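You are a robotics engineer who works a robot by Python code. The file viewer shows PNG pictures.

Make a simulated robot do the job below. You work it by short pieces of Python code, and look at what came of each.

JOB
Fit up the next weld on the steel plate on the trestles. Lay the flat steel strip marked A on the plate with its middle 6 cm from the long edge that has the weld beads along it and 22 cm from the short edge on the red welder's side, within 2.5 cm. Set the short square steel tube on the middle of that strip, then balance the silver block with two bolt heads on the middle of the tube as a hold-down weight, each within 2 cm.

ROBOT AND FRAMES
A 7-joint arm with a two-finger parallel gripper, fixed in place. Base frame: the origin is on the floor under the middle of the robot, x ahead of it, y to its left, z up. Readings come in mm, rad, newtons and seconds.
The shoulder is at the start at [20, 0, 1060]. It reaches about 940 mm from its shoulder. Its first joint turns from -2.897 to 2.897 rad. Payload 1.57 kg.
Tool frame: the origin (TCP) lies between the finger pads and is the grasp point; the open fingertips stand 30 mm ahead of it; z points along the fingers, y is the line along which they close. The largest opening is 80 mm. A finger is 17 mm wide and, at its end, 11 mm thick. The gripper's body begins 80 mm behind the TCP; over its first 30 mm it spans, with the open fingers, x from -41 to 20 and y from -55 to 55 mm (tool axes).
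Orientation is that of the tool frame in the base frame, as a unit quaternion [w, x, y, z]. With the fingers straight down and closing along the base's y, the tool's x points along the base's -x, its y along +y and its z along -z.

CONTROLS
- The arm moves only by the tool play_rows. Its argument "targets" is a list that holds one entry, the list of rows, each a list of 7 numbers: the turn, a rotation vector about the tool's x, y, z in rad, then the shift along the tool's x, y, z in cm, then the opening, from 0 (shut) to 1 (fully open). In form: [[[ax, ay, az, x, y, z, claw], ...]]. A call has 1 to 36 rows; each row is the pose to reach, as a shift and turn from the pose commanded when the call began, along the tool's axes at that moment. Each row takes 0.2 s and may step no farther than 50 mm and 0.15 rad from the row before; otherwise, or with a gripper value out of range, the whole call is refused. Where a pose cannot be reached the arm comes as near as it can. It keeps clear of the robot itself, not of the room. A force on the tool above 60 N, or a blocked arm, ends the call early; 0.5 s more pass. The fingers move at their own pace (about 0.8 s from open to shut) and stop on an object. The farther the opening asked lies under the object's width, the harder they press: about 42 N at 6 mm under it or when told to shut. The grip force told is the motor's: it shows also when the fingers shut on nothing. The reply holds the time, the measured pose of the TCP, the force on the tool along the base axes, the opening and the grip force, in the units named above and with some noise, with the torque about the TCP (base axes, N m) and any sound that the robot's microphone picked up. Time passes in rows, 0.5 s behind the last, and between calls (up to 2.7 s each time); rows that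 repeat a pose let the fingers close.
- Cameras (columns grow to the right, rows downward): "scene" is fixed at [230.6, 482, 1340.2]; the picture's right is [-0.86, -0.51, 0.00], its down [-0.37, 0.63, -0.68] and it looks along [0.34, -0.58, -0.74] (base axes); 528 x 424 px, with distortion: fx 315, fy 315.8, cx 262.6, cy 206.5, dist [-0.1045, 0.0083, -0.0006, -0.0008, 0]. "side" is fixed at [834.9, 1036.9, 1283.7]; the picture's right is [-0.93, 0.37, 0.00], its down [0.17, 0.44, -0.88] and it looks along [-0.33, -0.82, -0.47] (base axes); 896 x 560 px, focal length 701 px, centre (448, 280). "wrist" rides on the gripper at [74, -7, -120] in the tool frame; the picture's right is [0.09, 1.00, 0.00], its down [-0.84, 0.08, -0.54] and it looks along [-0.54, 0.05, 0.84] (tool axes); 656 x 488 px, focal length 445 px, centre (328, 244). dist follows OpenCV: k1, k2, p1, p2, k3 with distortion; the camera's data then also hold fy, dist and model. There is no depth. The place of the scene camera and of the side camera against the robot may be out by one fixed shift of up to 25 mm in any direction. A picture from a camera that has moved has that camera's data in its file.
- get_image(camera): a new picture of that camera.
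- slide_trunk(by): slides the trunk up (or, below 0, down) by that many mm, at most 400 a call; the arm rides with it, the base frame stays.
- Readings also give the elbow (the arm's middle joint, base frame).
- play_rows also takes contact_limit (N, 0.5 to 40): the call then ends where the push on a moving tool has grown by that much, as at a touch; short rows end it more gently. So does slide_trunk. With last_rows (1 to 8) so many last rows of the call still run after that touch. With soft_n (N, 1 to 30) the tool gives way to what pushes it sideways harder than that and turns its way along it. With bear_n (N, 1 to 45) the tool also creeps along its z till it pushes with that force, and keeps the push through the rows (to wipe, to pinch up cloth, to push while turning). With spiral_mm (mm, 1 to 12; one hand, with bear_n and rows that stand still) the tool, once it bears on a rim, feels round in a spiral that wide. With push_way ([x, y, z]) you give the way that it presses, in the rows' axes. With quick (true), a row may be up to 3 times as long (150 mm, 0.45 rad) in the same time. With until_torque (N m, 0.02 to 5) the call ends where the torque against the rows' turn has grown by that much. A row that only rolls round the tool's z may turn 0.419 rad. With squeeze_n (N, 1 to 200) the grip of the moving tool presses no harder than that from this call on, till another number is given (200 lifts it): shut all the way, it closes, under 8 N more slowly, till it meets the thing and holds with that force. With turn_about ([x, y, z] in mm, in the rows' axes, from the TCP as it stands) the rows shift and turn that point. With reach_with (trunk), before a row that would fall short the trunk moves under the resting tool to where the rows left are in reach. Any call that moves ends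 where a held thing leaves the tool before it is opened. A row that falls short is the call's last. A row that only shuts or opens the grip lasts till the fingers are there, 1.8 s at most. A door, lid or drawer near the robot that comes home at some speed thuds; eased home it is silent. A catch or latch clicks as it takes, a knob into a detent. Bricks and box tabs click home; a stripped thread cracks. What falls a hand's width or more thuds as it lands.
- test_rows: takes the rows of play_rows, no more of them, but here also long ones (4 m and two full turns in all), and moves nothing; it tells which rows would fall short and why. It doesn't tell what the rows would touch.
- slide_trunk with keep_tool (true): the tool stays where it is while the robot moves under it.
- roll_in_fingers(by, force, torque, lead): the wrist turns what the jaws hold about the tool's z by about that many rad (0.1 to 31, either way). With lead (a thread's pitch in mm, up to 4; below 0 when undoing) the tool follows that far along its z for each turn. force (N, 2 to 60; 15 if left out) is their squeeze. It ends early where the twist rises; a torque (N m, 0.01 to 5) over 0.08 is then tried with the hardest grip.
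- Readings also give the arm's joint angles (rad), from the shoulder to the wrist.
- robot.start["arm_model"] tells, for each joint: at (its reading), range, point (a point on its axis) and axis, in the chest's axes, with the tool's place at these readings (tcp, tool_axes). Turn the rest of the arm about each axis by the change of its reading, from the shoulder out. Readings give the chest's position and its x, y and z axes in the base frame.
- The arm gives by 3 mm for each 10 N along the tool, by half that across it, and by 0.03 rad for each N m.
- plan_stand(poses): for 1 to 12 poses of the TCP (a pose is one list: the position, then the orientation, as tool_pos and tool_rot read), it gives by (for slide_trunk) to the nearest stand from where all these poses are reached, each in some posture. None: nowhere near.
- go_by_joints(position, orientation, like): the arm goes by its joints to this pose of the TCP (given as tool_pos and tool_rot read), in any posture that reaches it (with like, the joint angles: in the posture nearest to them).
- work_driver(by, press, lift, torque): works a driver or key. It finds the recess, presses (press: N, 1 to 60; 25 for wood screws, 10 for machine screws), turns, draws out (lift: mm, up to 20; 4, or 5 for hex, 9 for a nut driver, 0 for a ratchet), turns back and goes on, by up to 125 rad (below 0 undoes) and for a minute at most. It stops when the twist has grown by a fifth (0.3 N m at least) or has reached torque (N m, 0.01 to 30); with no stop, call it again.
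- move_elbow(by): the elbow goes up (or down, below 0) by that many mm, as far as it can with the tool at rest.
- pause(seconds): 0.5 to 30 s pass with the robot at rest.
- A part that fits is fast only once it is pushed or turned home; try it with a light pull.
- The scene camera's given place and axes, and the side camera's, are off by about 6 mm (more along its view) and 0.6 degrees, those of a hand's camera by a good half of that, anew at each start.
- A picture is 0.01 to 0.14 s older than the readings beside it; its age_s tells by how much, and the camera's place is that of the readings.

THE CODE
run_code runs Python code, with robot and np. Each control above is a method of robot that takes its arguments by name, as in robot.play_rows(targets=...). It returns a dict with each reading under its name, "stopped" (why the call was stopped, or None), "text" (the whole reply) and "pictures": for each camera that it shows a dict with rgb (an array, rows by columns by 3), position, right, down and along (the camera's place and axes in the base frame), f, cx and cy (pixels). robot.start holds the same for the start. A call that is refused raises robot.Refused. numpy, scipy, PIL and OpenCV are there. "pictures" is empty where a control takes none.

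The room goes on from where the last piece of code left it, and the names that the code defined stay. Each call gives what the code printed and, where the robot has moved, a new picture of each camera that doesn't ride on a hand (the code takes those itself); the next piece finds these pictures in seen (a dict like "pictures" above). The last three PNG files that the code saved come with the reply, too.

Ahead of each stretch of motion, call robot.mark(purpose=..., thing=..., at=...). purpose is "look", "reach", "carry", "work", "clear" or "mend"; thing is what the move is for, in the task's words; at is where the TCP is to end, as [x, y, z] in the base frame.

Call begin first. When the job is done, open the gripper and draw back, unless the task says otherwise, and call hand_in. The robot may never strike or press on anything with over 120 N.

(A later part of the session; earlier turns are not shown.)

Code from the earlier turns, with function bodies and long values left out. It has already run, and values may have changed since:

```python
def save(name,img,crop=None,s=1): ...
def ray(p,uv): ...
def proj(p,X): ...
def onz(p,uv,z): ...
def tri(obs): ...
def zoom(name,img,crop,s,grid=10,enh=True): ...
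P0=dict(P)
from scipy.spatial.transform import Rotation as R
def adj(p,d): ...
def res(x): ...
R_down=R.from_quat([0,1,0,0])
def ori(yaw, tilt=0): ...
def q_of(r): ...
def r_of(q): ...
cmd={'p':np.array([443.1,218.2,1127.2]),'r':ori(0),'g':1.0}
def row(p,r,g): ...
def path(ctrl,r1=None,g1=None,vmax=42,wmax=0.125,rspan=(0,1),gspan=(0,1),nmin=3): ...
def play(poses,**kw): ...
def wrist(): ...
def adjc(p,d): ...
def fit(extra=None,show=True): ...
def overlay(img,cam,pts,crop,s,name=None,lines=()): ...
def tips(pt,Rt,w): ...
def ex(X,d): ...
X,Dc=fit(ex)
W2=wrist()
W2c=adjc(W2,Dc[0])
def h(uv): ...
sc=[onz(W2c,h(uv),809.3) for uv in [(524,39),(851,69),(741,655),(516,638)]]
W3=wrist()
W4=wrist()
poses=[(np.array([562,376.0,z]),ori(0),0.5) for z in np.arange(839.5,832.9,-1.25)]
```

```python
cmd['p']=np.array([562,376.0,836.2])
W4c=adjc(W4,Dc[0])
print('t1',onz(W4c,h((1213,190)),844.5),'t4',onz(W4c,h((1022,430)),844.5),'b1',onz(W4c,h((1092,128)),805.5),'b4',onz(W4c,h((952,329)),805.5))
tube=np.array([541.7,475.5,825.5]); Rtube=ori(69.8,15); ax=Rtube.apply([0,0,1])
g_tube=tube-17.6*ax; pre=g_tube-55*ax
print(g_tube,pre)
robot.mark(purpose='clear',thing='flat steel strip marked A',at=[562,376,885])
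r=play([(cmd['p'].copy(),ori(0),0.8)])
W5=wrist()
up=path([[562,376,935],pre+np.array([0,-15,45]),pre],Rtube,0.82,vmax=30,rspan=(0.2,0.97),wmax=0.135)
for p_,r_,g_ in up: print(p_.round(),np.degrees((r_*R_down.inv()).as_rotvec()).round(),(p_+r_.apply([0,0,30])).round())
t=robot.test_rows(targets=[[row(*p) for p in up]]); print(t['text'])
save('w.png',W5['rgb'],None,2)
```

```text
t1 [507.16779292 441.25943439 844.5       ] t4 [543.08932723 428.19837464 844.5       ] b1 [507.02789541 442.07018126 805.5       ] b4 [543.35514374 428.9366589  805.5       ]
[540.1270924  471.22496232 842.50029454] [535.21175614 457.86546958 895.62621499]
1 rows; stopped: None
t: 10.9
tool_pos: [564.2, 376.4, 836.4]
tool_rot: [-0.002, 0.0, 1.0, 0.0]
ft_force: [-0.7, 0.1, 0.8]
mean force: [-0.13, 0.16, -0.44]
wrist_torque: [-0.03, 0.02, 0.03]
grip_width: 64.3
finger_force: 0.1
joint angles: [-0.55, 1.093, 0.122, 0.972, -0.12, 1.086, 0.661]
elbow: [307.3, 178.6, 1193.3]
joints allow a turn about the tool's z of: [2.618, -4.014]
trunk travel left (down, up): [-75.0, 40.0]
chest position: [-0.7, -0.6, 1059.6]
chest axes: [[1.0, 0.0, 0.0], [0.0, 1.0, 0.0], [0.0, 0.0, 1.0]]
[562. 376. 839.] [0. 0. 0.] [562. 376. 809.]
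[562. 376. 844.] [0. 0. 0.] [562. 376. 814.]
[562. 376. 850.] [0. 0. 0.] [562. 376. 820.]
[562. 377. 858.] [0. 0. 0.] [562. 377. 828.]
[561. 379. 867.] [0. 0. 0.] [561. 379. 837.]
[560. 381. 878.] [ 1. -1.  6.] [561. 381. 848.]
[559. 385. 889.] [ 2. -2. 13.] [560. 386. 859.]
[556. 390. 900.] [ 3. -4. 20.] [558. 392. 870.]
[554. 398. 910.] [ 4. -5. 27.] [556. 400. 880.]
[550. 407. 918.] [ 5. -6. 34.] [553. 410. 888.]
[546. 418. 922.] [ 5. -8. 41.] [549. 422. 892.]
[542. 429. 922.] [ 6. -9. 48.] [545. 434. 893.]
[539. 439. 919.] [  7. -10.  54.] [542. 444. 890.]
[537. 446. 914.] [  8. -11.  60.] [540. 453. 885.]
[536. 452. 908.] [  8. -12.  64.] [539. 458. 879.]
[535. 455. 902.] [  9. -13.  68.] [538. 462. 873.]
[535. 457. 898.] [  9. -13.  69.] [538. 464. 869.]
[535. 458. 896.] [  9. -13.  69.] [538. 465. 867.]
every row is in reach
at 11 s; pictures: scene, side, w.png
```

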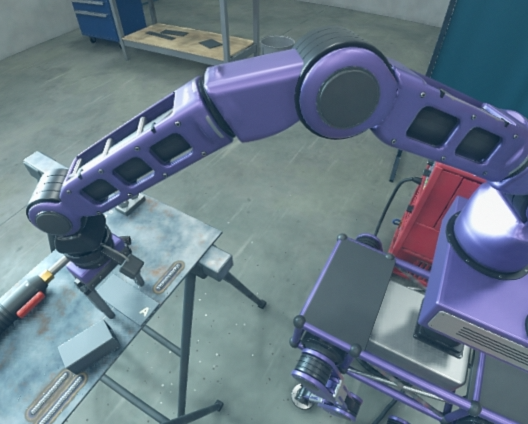

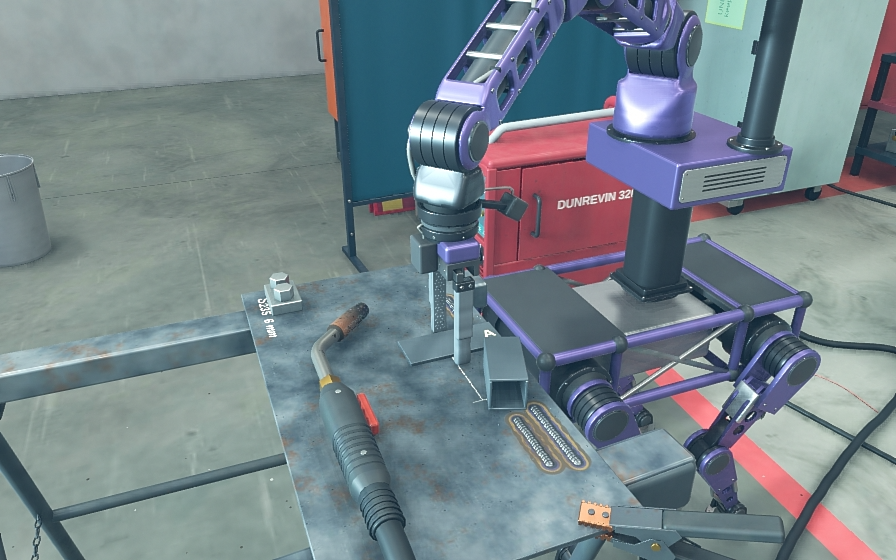

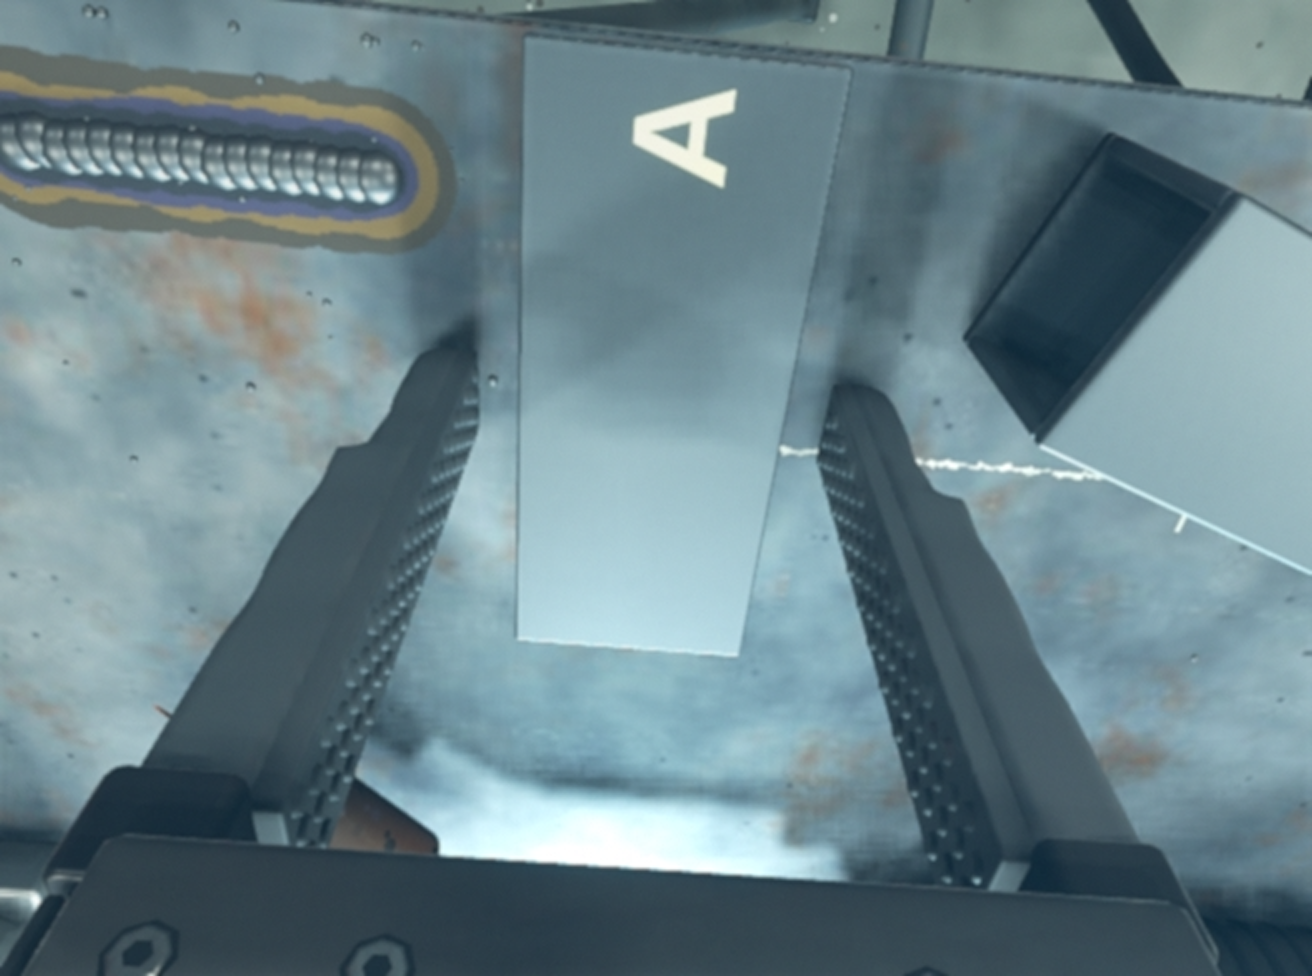

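```python
tube=np.array([540.7,474.3,825.5]); g_tube=tube-17.6*ax; pre=g_tube-55*ax
robot.mark(purpose='reach',thing='short square steel tube',at=[float(v) for v in g_tube.round(1)])
r=play(path([[562,376,930],pre+np.array([0,-15,35]),pre],Rtube,0.82,vmax=30,rspan=(0.18,0.98),wmax=0.145))
W6=wrist(); W6c=adjc(W6,Dc[0])
tc=[X[k]+[0,0,1.3] for k in ['t1','t2','t3','t4']]
overlay(W6['rgb'],W6c,tc,(0,0,656,488),2,'w.png')
```

```text
16 rows; stopped: None
t: 14.4
tool_pos: [533.9, 458.1, 895.0]
tool_rot: [0.106, -0.568, 0.813, 0.073]
ft_force: [0.4, 0.1, 0.2]
wrist_torque: [0.02, 0.02, 0.0]
grip_width: 65.6
finger_force: 0.1
joint angles: [-0.463, 0.977, 0.433, 1.117, -0.293, 0.881, -0.382]
elbow: [298.5, 155.0, 1233.4]
joints allow a turn about the tool's z of: [3.84, -2.967]
trunk travel left (down, up): [-75.0, 40.0]
chest position: [-0.7, -0.5, 1059.6]
chest axes: [[1.0, 0.0, 0.0], [0.0, 1.0, -0.0001], [0.0, 0.0001, 1.0]]
at 14 s; pictures: scene, side, w.png
```

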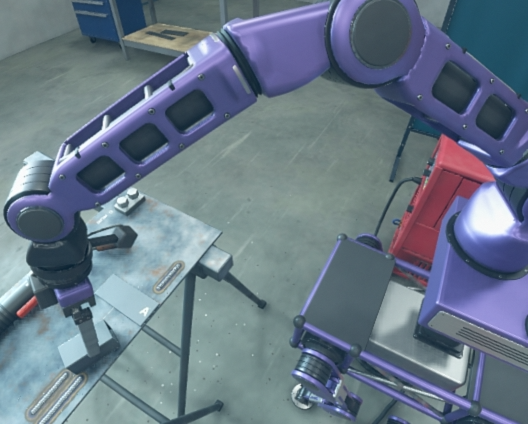

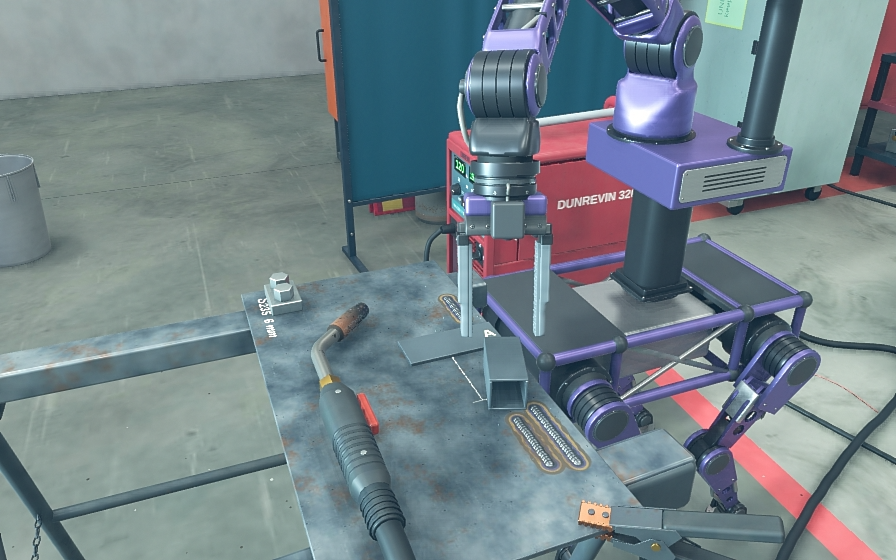

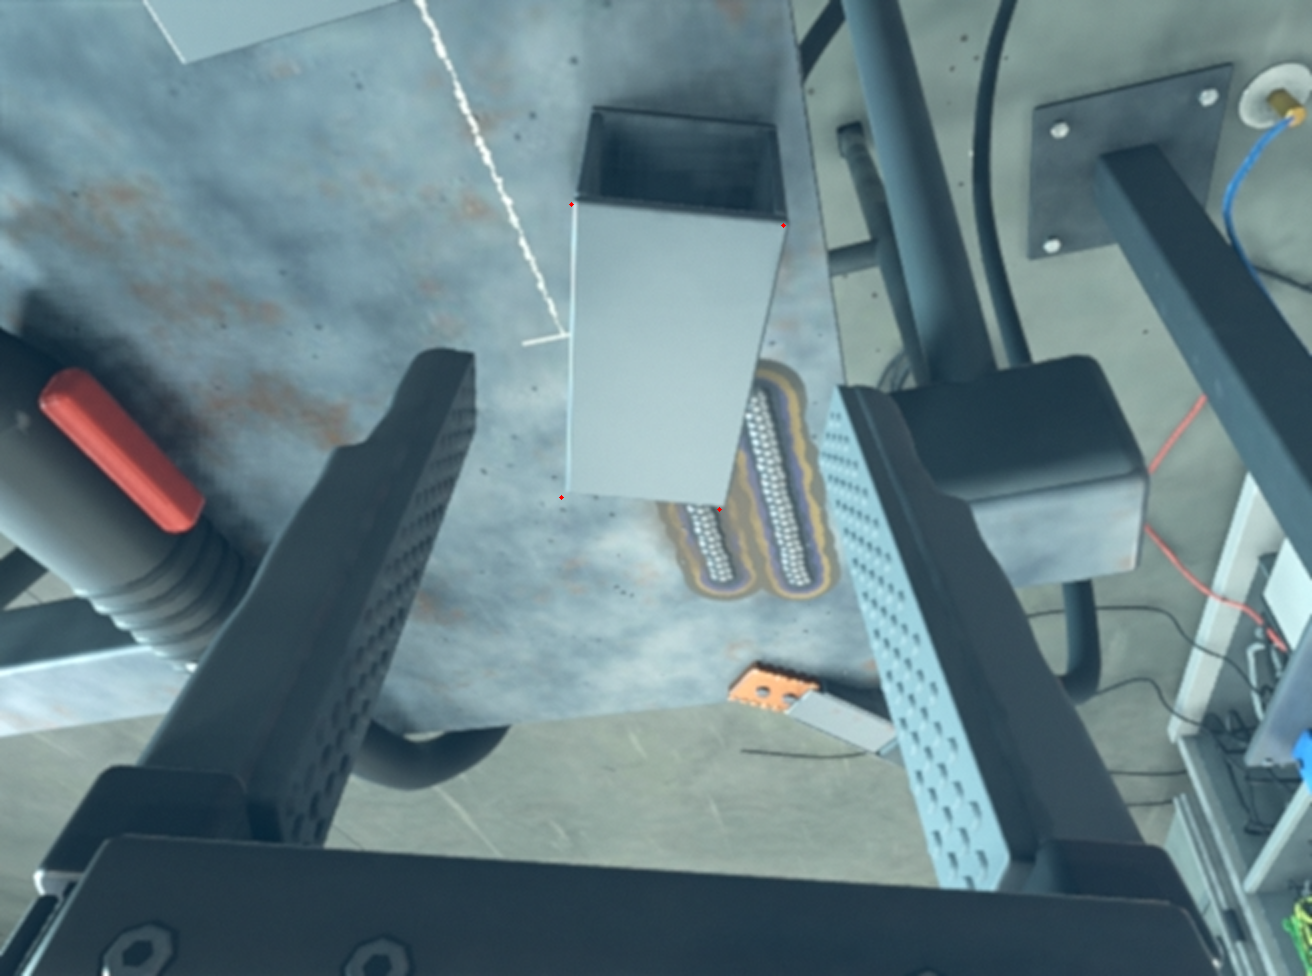

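```python
tc=np.array([onz(W6c,h(uv),844.7) for uv in [(786,221),(723,507),(565,491),(574,203)]])
print(tc.round(1),tc.mean(0)); v=(tc[1]+tc[2]-tc[0]-tc[3]); print(np.degrees(np.arctan2(v[1],v[0])))
Cs=adjc(P0['side'],Dc[1]); Cc=adjc(P0['scene'],Dc[2])
def rect(c,L,Wd,z,yaw=0):
    Rz=R.from_euler('z',yaw,degrees=True)
    return [np.r_[c[0],c[1],z]+Rz.apply([a*L/2,b*Wd/2,0]) for a,b in((-1,-1),(-1,1),(1,1),(1,-1))]
st=rect((563,375.5),119.5,49.7,809.4)
overlay(seen['side']['rgb'],Cs,st,(385,305,535,385),8,'a.png')
overlay(seen['scene']['rgb'],Cc,st,(80,255,190,345),9,'b.png')
print('strip corner from wrist',onz(W6c,h((185,63)),809.4))
W5c=adjc(W5,Dc[0]); sc=np.array([onz(W5c,h(uv),809.4) for uv in [(524,37),(851,68),(739,656),(517,638)]]); print(sc.round(1),sc.mean(0),onz(W5c,h((1000,70)),805.4))
```

```text
[[509.  444.6 844.7]
 [536.  519.2 844.7]
 [572.4 504.7 844.7]
 [545.4 431.9 844.7]] [540.70720632 475.07685856 844.7       ]
69.911110104186
strip corner from wrist [621.1010775  402.11701378 809.4       ]
[[503.  349.9 809.4]
 [502.5 398.9 809.4]
 [622.4 399.5 809.4]
 [621.6 350.2 809.4]] [562.35528308 374.60517563 809.4       ] [500.99747846 422.71616159 805.4       ]
at 14 s; pictures: a.png, b.png
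```

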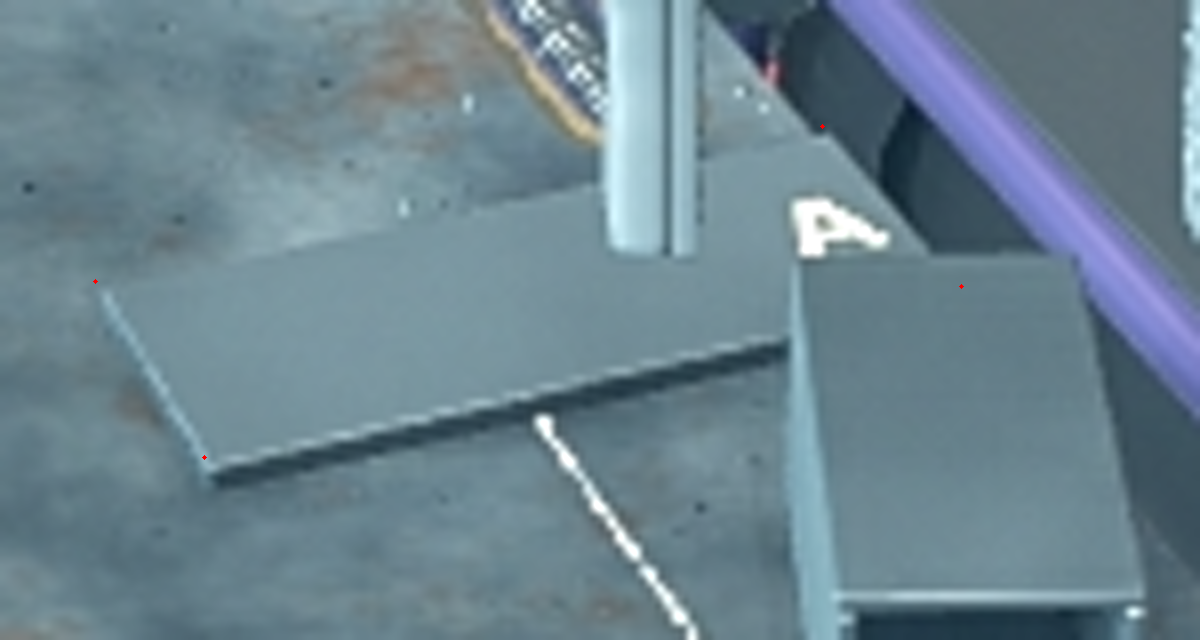

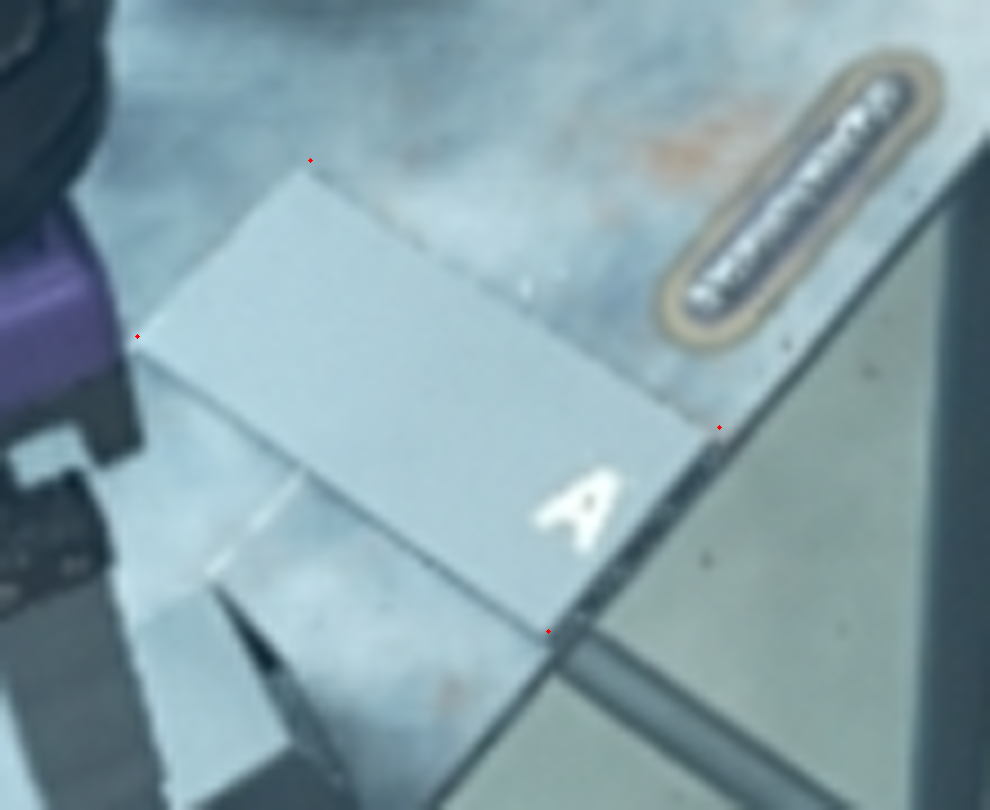

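```python
tube=np.array([541.0,475.4,825.5]); g_tube=tube-17.6*ax
robot.mark(purpose='reach',thing='short square steel tube',at=[float(v) for v in g_tube.round(1)])
r=play(path([g_tube],vmax=18))
r=play([(cmd['p'].copy(),cmd['r'],0.36)])
W7=wrist(); W7c=adjc(W7,Dc[0]); save('w.png',W7['rgb'],None,2)
pg,Rg=np.array(r['tool_pos']),r_of(r['tool_rot'])
```

```text
5 rows; stopped: None
t: 15.9
tool_pos: [540.2, 472.1, 843.3]
tool_rot: [0.107, -0.566, 0.814, 0.073]
ft_force: [0.0, 0.4, 0.2]
wrist_torque: [-0.01, -0.01, 0.0]
grip_width: 65.6
finger_force: 0.1
joint angles: [-0.499, 1.093, 0.41, 1.042, -0.309, 0.836, -0.379]
elbow: [306.4, 171.5, 1196.1]
joints allow a turn about the tool's z of: [3.84, -2.967]
trunk travel left (down, up): [-75.0, 40.0]
chest position: [-0.7, -0.6, 1059.6]
chest axes: [[1.0, 0.0, 0.0001], [0.0, 1.0, 0.0], [-0.0001, 0.0, 1.0]]
1 rows; stopped: None
t: 16.4
tool_pos: [540.3, 472.1, 843.1]
tool_rot: [0.107, -0.567, 0.814, 0.073]
ft_force: [0.3, -0.8, 0.5]
mean force: [0.07, -0.28, 0.21]
wrist_torque: [0.06, 0.03, -0.02]
grip_width: 39.6
finger_force: 41.6
joint angles: [-0.499, 1.093, 0.41, 1.042, -0.307, 0.836, -0.379]
elbow: [306.4, 171.5, 1196.1]
joints allow a turn about the tool's z of: [3.84, -2.967]
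trunk travel left (down, up): [-75.0, 40.0]
chest position: [-0.7, -0.6, 1059.6]
chest axes: [[1.0, 0.0, -0.0001], [0.0, 1.0, 0.0], [0.0001, 0.0, 1.0]]
at 16 s; pictures: scene, side, w.png
```

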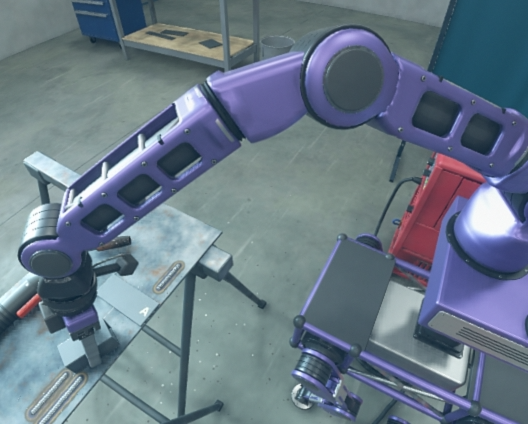

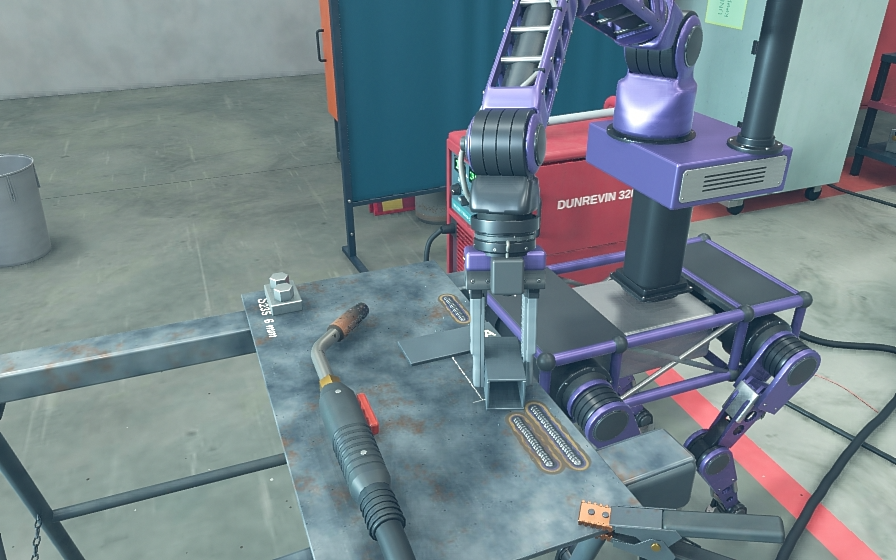

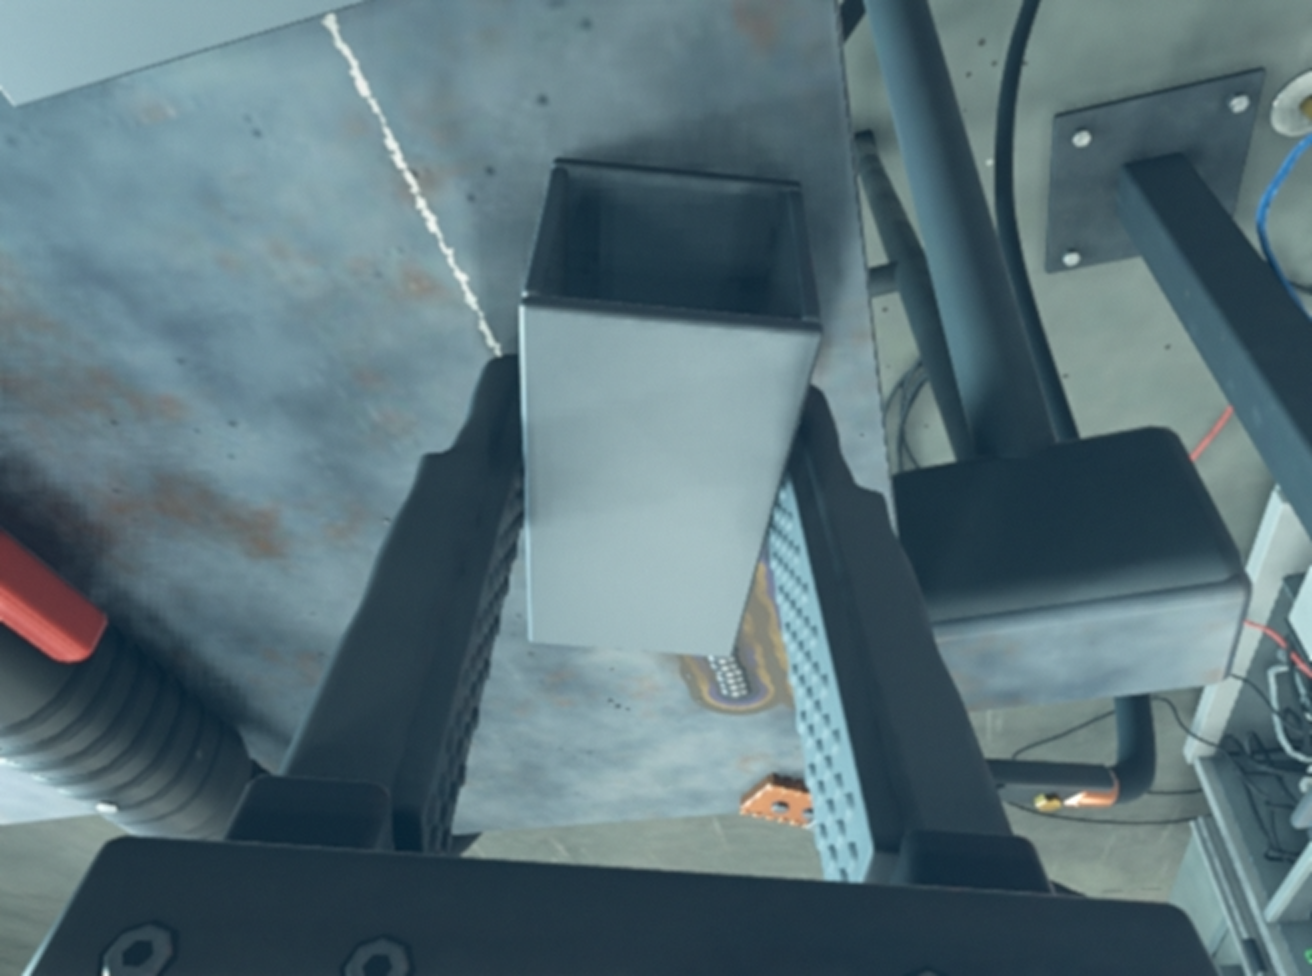

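```python
tc=np.array([onz(W7c,h(uv),844.7) for uv in [(820,331),(732,655),(528,641),(521,304)]]); print(tc.mean(0), Rg.inv().apply(np.r_[tc.mean(0)[:2],825.3]-pg))
strip=np.array([562.6,376.8]); Rp=ori(0,15); axp=Rp.apply([0,0,1])
p_set=np.r_[strip,829.5]-17.6*axp; print(p_set)
robot.mark(purpose='carry',thing='short square steel tube',at=[float(v) for v in p_set.round(1)])
r=play(path([cmd['p']+[0,0,55],p_set+[0,0,55],p_set+[0,0,5.5]],Rp,vmax=26,rspan=(0.08,0.92),wmax=0.145))
W8=wrist(); W8c=adjc(W8,Dc[0]); overlay(W8['rgb'],W8c,rect(strip,119.5,49.7,809.4),(0,0,656,488),2,'w.png')
```

```text
[544.15382588 473.2053276  844.7       ] [ 2.27822677 -3.18663579 17.82045898]
[558.04478481 376.8        846.50029454]
15 rows; stopped: None
t: 19.7
tool_pos: [560.1, 377.0, 850.4]
tool_rot: [0.129, 0.0, 0.992, -0.001]
ft_force: [1.0, 0.6, -3.5]
wrist_torque: [-0.01, 0.03, 0.02]
grip_width: 39.6
finger_force: 42.0
joint angles: [-0.695, 0.923, -0.052, 1.288, -0.176, 0.733, 0.787]
elbow: [260.1, 197.4, 1248.2]
joints allow a turn about the tool's z of: [2.793, -4.189]
trunk travel left (down, up): [-75.0, 40.0]
chest position: [-0.5, -0.5, 1059.6]
chest axes: [[1.0, 0.0, -0.0002], [0.0, 1.0, -0.0001], [0.0002, 0.0001, 1.0]]
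at 20 s; pictures: scene, side, w.png
```

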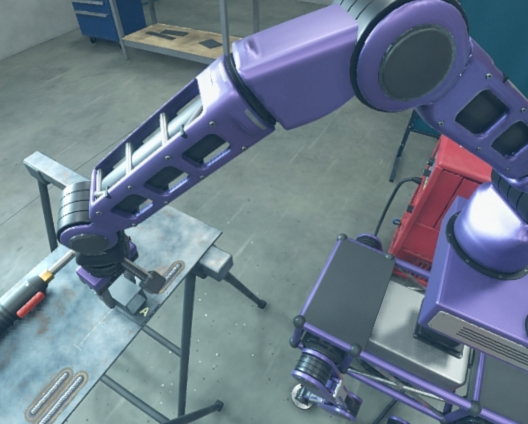

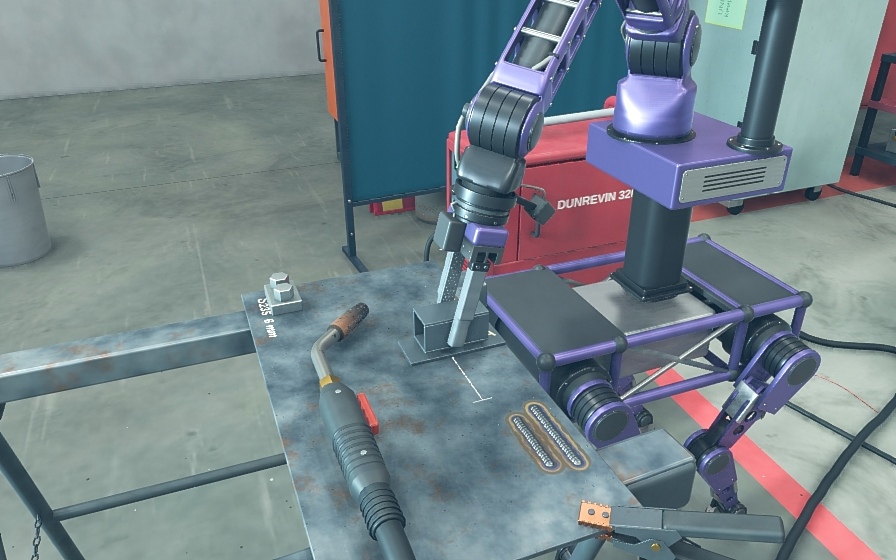

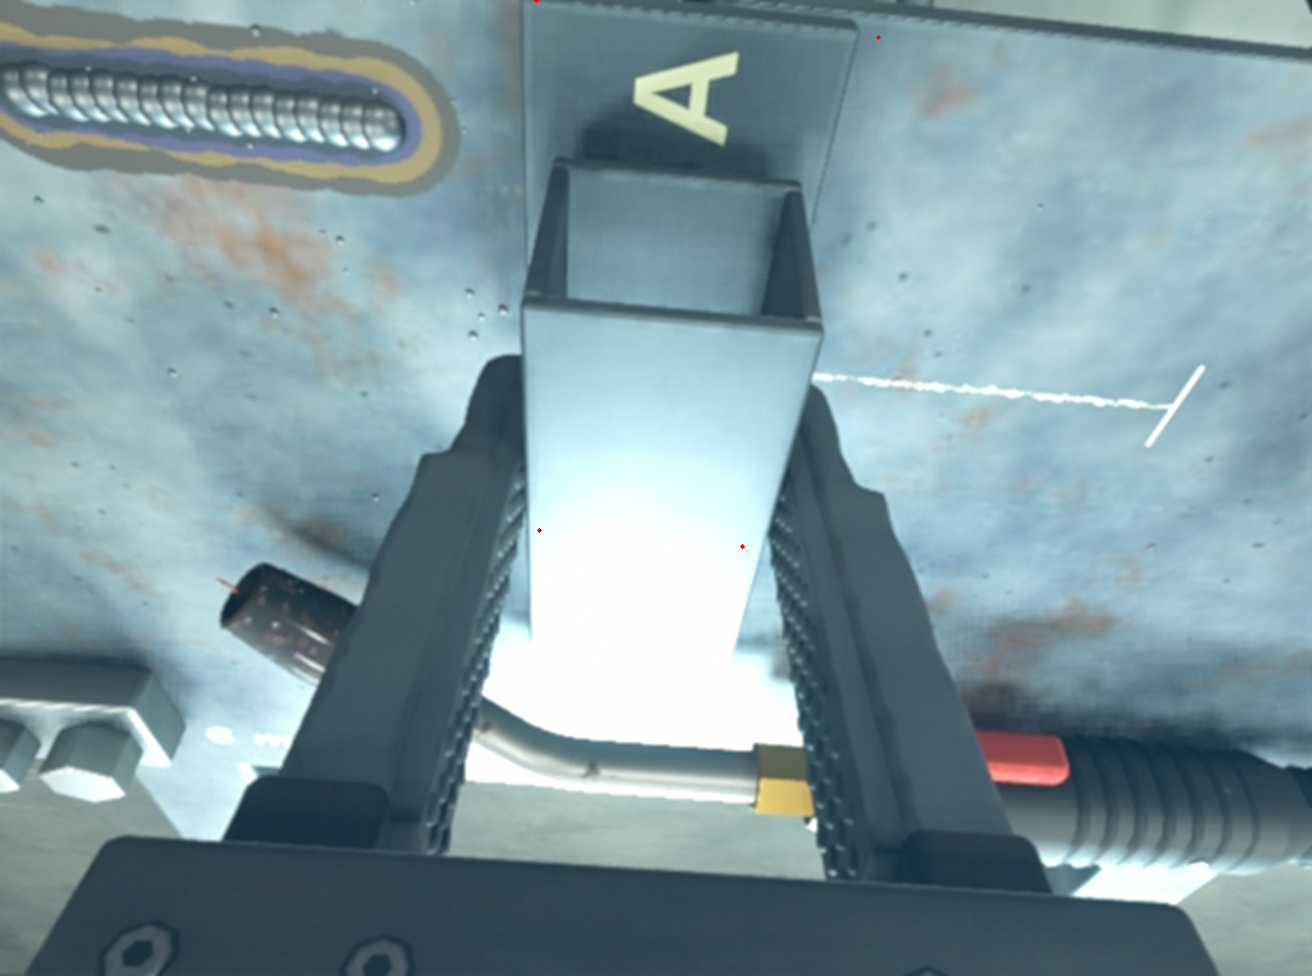

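```python
print('strip near',onz(W8c,h((522,-6)),809.4),onz(W8c,h((857,24)),809.4),'tube near bottom',onz(W8c,h((555,159)),813),onz(W8c,h((801,183)),813))
poses=[(np.r_[p_set[:2],z],Rp,0.36) for z in np.arange(850.5,842.9,-1.25)]
r=play(poses,contact_limit=3)
W9=wrist(); save('w.png',W9['rgb'],None,2)
```

```text
strip near [502.31692701 349.89106777 809.4       ] [501.39119775 398.04839496 809.4       ] tube near bottom [524.77850054 355.15499635 813.        ] [524.67013052 394.59749811 813.        ]
7 rows; stopped: stopped in row 6: the force on the tool changed by as much as was asked; the commanded pose now lies on the row's line, as far along as the tool got
t: 21.4
tool_pos: [558.3, 377.0, 847.1]
tool_rot: [0.129, -0.001, 0.992, -0.001]
ft_force: [0.0, -0.3, -1.6]
wrist_torque: [0.02, 0.04, -0.01]
grip_width: 39.6
finger_force: 42.1
joint angles: [-0.696, 0.929, -0.052, 1.29, -0.176, 0.728, 0.787]
elbow: [258.3, 197.8, 1247.2]
joints allow a turn about the tool's z of: [2.793, -4.189]
trunk travel left (down, up): [-75.0, 40.0]
chest position: [-0.6, -0.5, 1059.6]
chest axes: [[1.0, 0.0, -0.0001], [0.0, 1.0, -0.0001], [0.0001, 0.0001, 1.0]]
stopped in row 6: the force on the tool changed by as much as was asked; the commanded pose now lies on the row's line, as far along as the tool got
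at 21 s; pictures: scene, side, w.png
```

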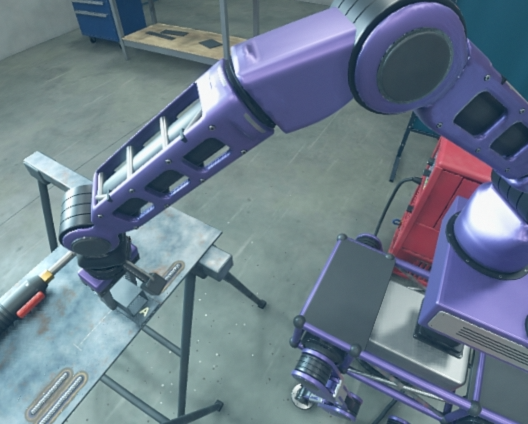

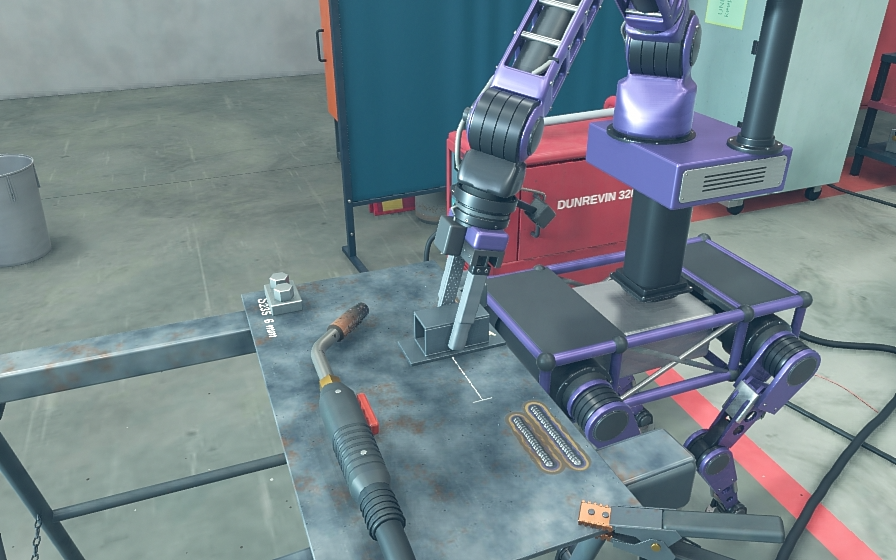

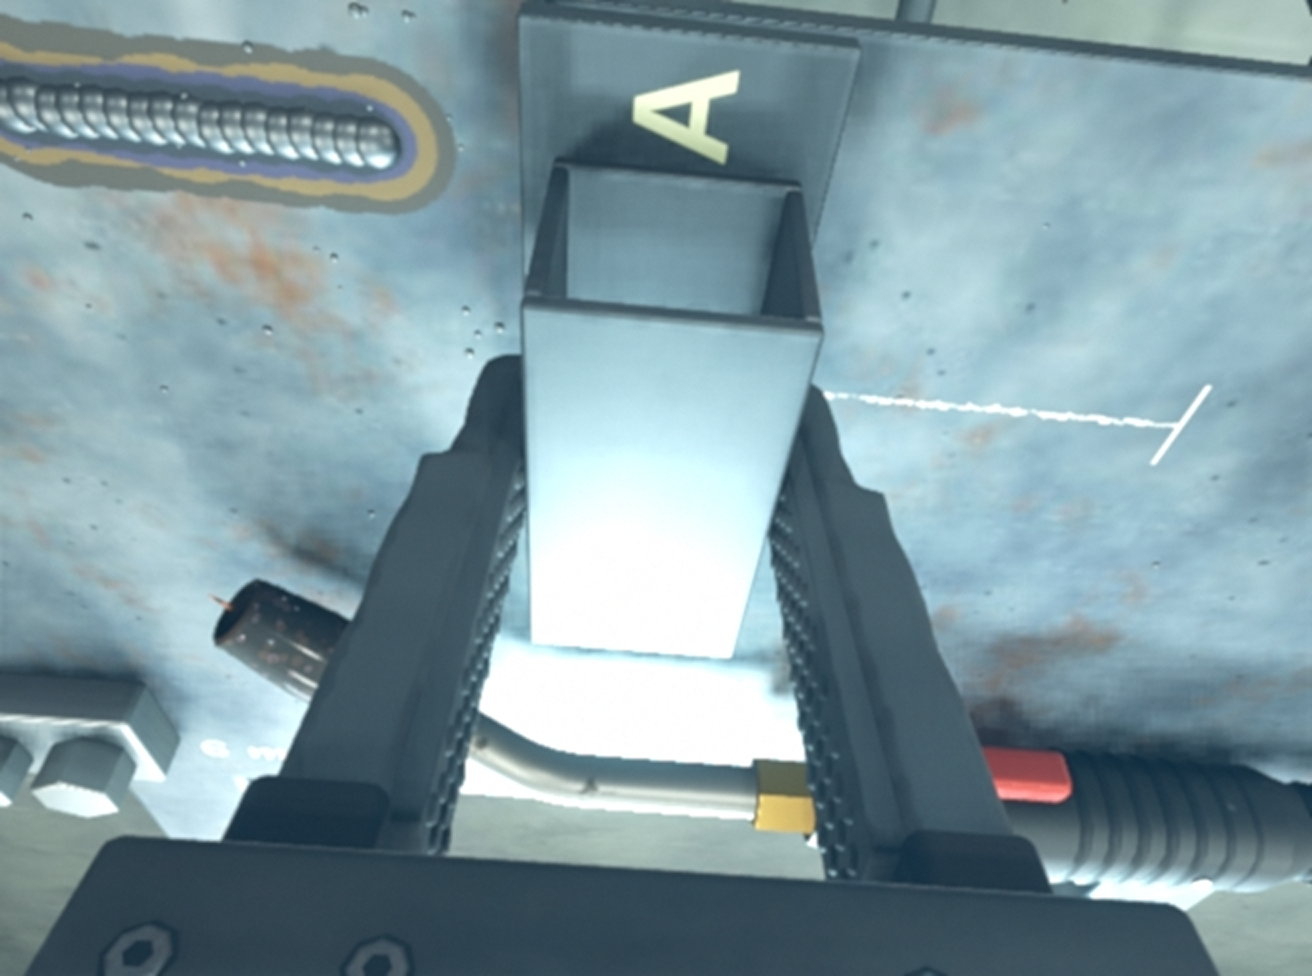

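```python
cmd['p']=np.r_[p_set[:2],847.1]
robot.mark(purpose='clear',thing='short square steel tube',at=[558,377,847])
r=play([(cmd['p'].copy(),Rp,0.8)])
blk=np.array([730.9,200.5,815.4]); g_blk=blk-24*axp; preb=g_blk-55*axp
up=path([[558,377,925],[560,377,950],preb+[-25,20,45],preb],Rp,1.0,vmax=42,gspan=(0.1,0.7))
for p_,r_,g_ in up: print(p_.round(),(p_+r_.apply([0,0,30])).round(),round(g_,2))
t=robot.test_rows(targets=[[row(*p) for p in up]+[row(g_blk,Rp,1)]]); print(t['text'])
```

```text
1 rows; stopped: None
t: 21.9
tool_pos: [558.4, 377.1, 847.2]
tool_rot: [0.129, -0.001, 0.992, -0.001]
ft_force: [-1.0, 0.3, 0.4]
mean force: [-0.1, 0.07, -0.59]
wrist_torque: [-0.02, 0.02, -0.01]
grip_width: 63.7
finger_force: 0.1
joint angles: [-0.696, 0.929, -0.052, 1.288, -0.176, 0.728, 0.787]
elbow: [258.3, 197.8, 1247.2]
joints allow a turn about the tool's z of: [2.793, -4.189]
trunk travel left (down, up): [-75.0, 40.0]
chest position: [-0.7, -0.6, 1059.6]
chest axes: [[1.0, 0.0, 0.0], [0.0, 1.0, 0.0], [0.0, 0.0, 1.0]]
[558. 377. 857.] [566. 377. 828.] 0.8
[559. 376. 877.] [566. 376. 848.] 0.8
[564. 370. 903.] [572. 370. 874.] 0.83
[581. 350. 924.] [589. 350. 895.] 0.87
[605. 321. 931.] [613. 321. 902.] 0.91
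[630. 291. 931.] [638. 291. 902.] 0.96
[654. 262. 926.] [662. 262. 897.] 1.0
[676. 237. 919.] [684. 237. 890.] 1.0
[694. 217. 909.] [701. 217. 880.] 1.0
[705. 205. 899.] [713. 205. 870.] 1.0
[710. 200. 892.] [718. 200. 863.] 1.0
every row is in reach
at 22 s; pictures: scene, side
```

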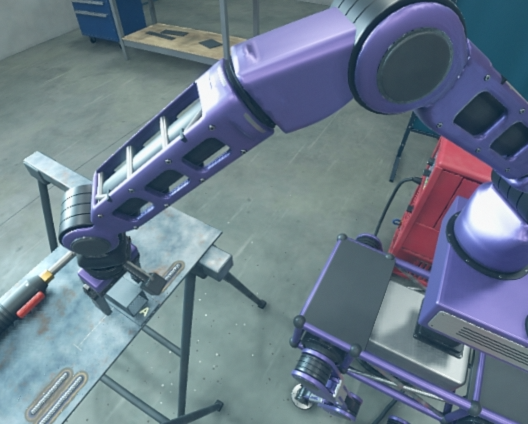

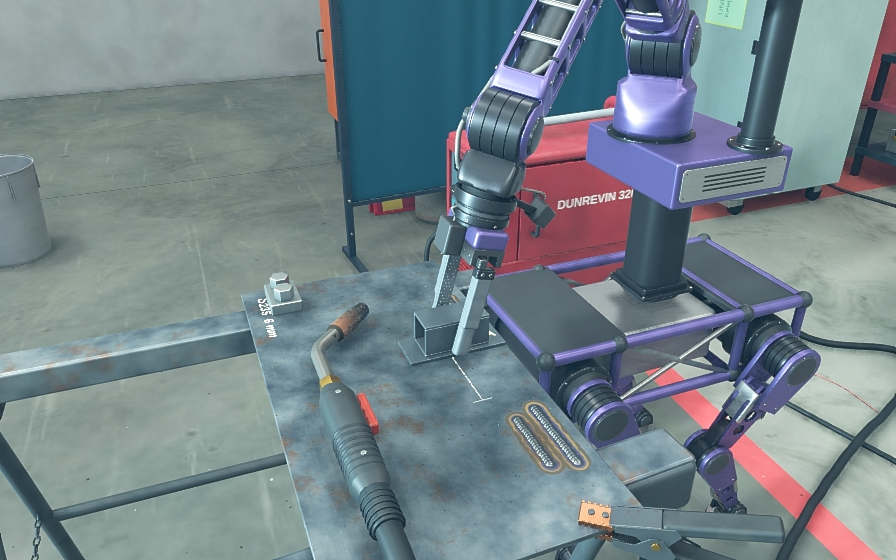

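```python
robot.mark(purpose='reach',thing='silver block with two bolt heads',at=[float(v) for v in g_blk.round(1)])
r=play(up)
W10=wrist(); W10c=adjc(W10,Dc[0])
overlay(W10['rgb'],W10c,rect(blk,40,60,819.7)+[X['h1'],X['h2']],(0,0,656,488),2,'w.png')
tb=rect(strip,80,39.6,849)+rect(strip,80,39.6,809.4)+rect(strip,119.5,49.7,809.4)
overlay(seen['side']['rgb'],Cs,tb,(385,290,535,385),8)
```

```text
11 rows; stopped: None
t: 24.5
tool_pos: [710.7, 201.5, 892.1]
tool_rot: [0.131, -0.002, 0.991, 0.002]
ft_force: [-0.6, 0.2, 0.1]
wrist_torque: [-0.02, 0.0, 0.03]
grip_width: 79.7
finger_force: 0.1
joint angles: [-0.302, 1.031, 0.012, 0.946, -0.106, 0.915, 0.358]
elbow: [333.2, 99.5, 1213.9]
joints allow a turn about the tool's z of: [2.967, -3.665]
trunk travel left (down, up): [-75.0, 40.0]
chest position: [-0.7, -0.6, 1059.6]
chest axes: [[1.0, 0.0, 0.0], [0.0, 1.0, 0.0], [0.0, 0.0, 1.0]]
at 25 s; pictures: scene, side, w.png
```

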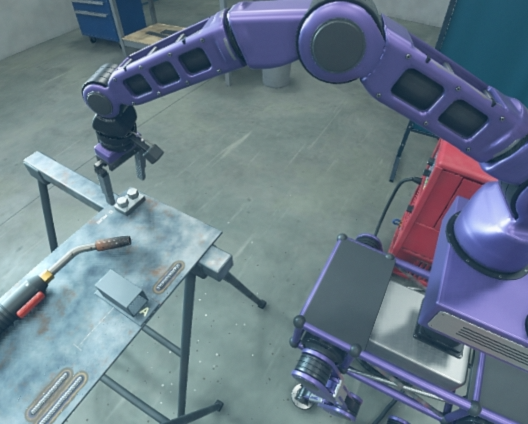

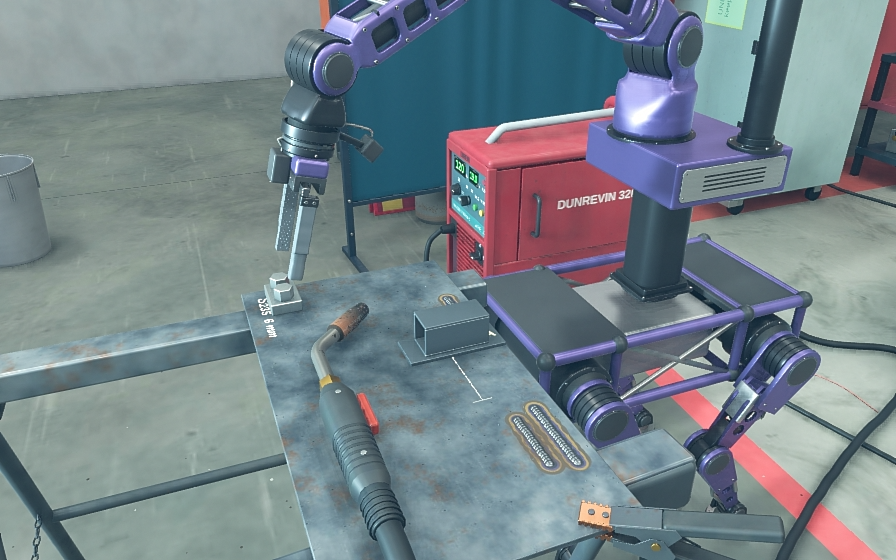

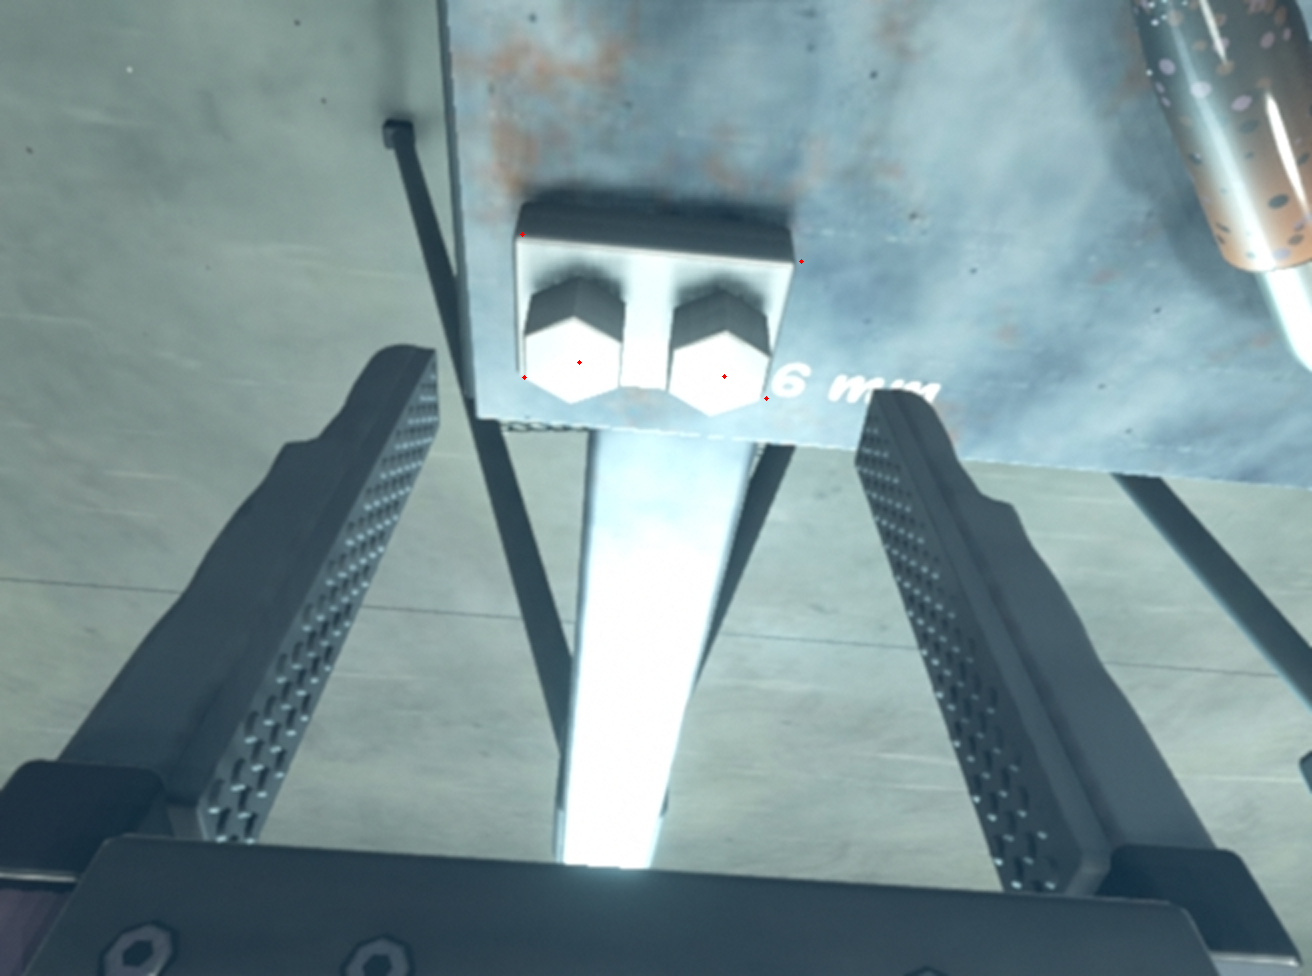

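```python
print([onz(W10c,h(uv),819.7).round(1) for uv in [(516,236),(795,263),(645,387)]],[onz(W10c,h(uv),836.3).round(1) for uv in [(573,361),(719,375)]])
blk=np.array([730.6,199.8,815.4]); g_blk=blk-24*axp
robot.mark(purpose='reach',thing='silver block with two bolt heads',at=[float(v) for v in g_blk.round(1)])
r=play(path([g_blk],vmax=16))
if not r['stopped'] and abs(r['ft_force'][2])<5:
    r=play([(cmd['p'].copy(),cmd['r'],0.6)])
W11=wrist(); W11c=adjc(W11,Dc[0]); save('w.png',W11['rgb'],None,2)
pg,Rg=np.array(r['tool_pos']),r_of(r['tool_rot'])
overlay(seen['side']['rgb'],Cs,tb,(385,290,535,385),8,'a.png')
overlay(seen['scene']['rgb'],Cc,tb,(80,255,190,345),9,'b.png')
```

```text
[array([711.5, 169.2, 819.7]), array([711.5, 229.3, 819.7]), array([750.6, 200.1, 819.7])] [array([730.4, 183.2, 836.3]), array([730.7, 215.1, 836.3])]
5 rows; stopped: None
t: 25.9
tool_pos: [724.8, 200.3, 838.9]
tool_rot: [0.132, -0.001, 0.991, 0.002]
ft_force: [0.3, 0.3, 0.5]
wrist_torque: [0.03, 0.0, 0.0]
grip_width: 79.7
finger_force: 0.0
joint angles: [-0.295, 1.154, 0.01, 0.857, -0.106, 0.88, 0.353]
elbow: [350.1, 101.0, 1171.3]
joints allow a turn about the tool's z of: [2.967, -3.665]
trunk travel left (down, up): [-75.0, 40.0]
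chest position: [-0.6, -0.6, 1059.6]
chest axes: [[1.0, 0.0, -0.0001], [0.0, 1.0, -0.0001], [0.0001, 0.0001, 1.0]]
1 rows; stopped: None
t: 26.7
tool_pos: [724.7, 200.2, 838.9]
tool_rot: [0.132, -0.001, 0.991, 0.002]
ft_force: [0.4, 0.3, 0.5]
mean force: [0.12, 0.19, -0.12]
wrist_torque: [0.04, 0.0, -0.01]
grip_width: 61.8
finger_force: 42.2
joint angles: [-0.295, 1.154, 0.01, 0.857, -0.106, 0.88, 0.354]
elbow: [350.1, 101.0, 1171.3]
joints allow a turn about the tool's z of: [2.967, -3.665]
trunk travel left (down, up): [-75.0, 40.0]
chest position: [-0.7, -0.6, 1059.6]
chest axes: [[1.0, 0.0, 0.0], [0.0, 1.0, 0.0], [0.0, 0.0, 1.0]]
at 27 s; pictures: scene, side, w.png, a.png, b.png
```

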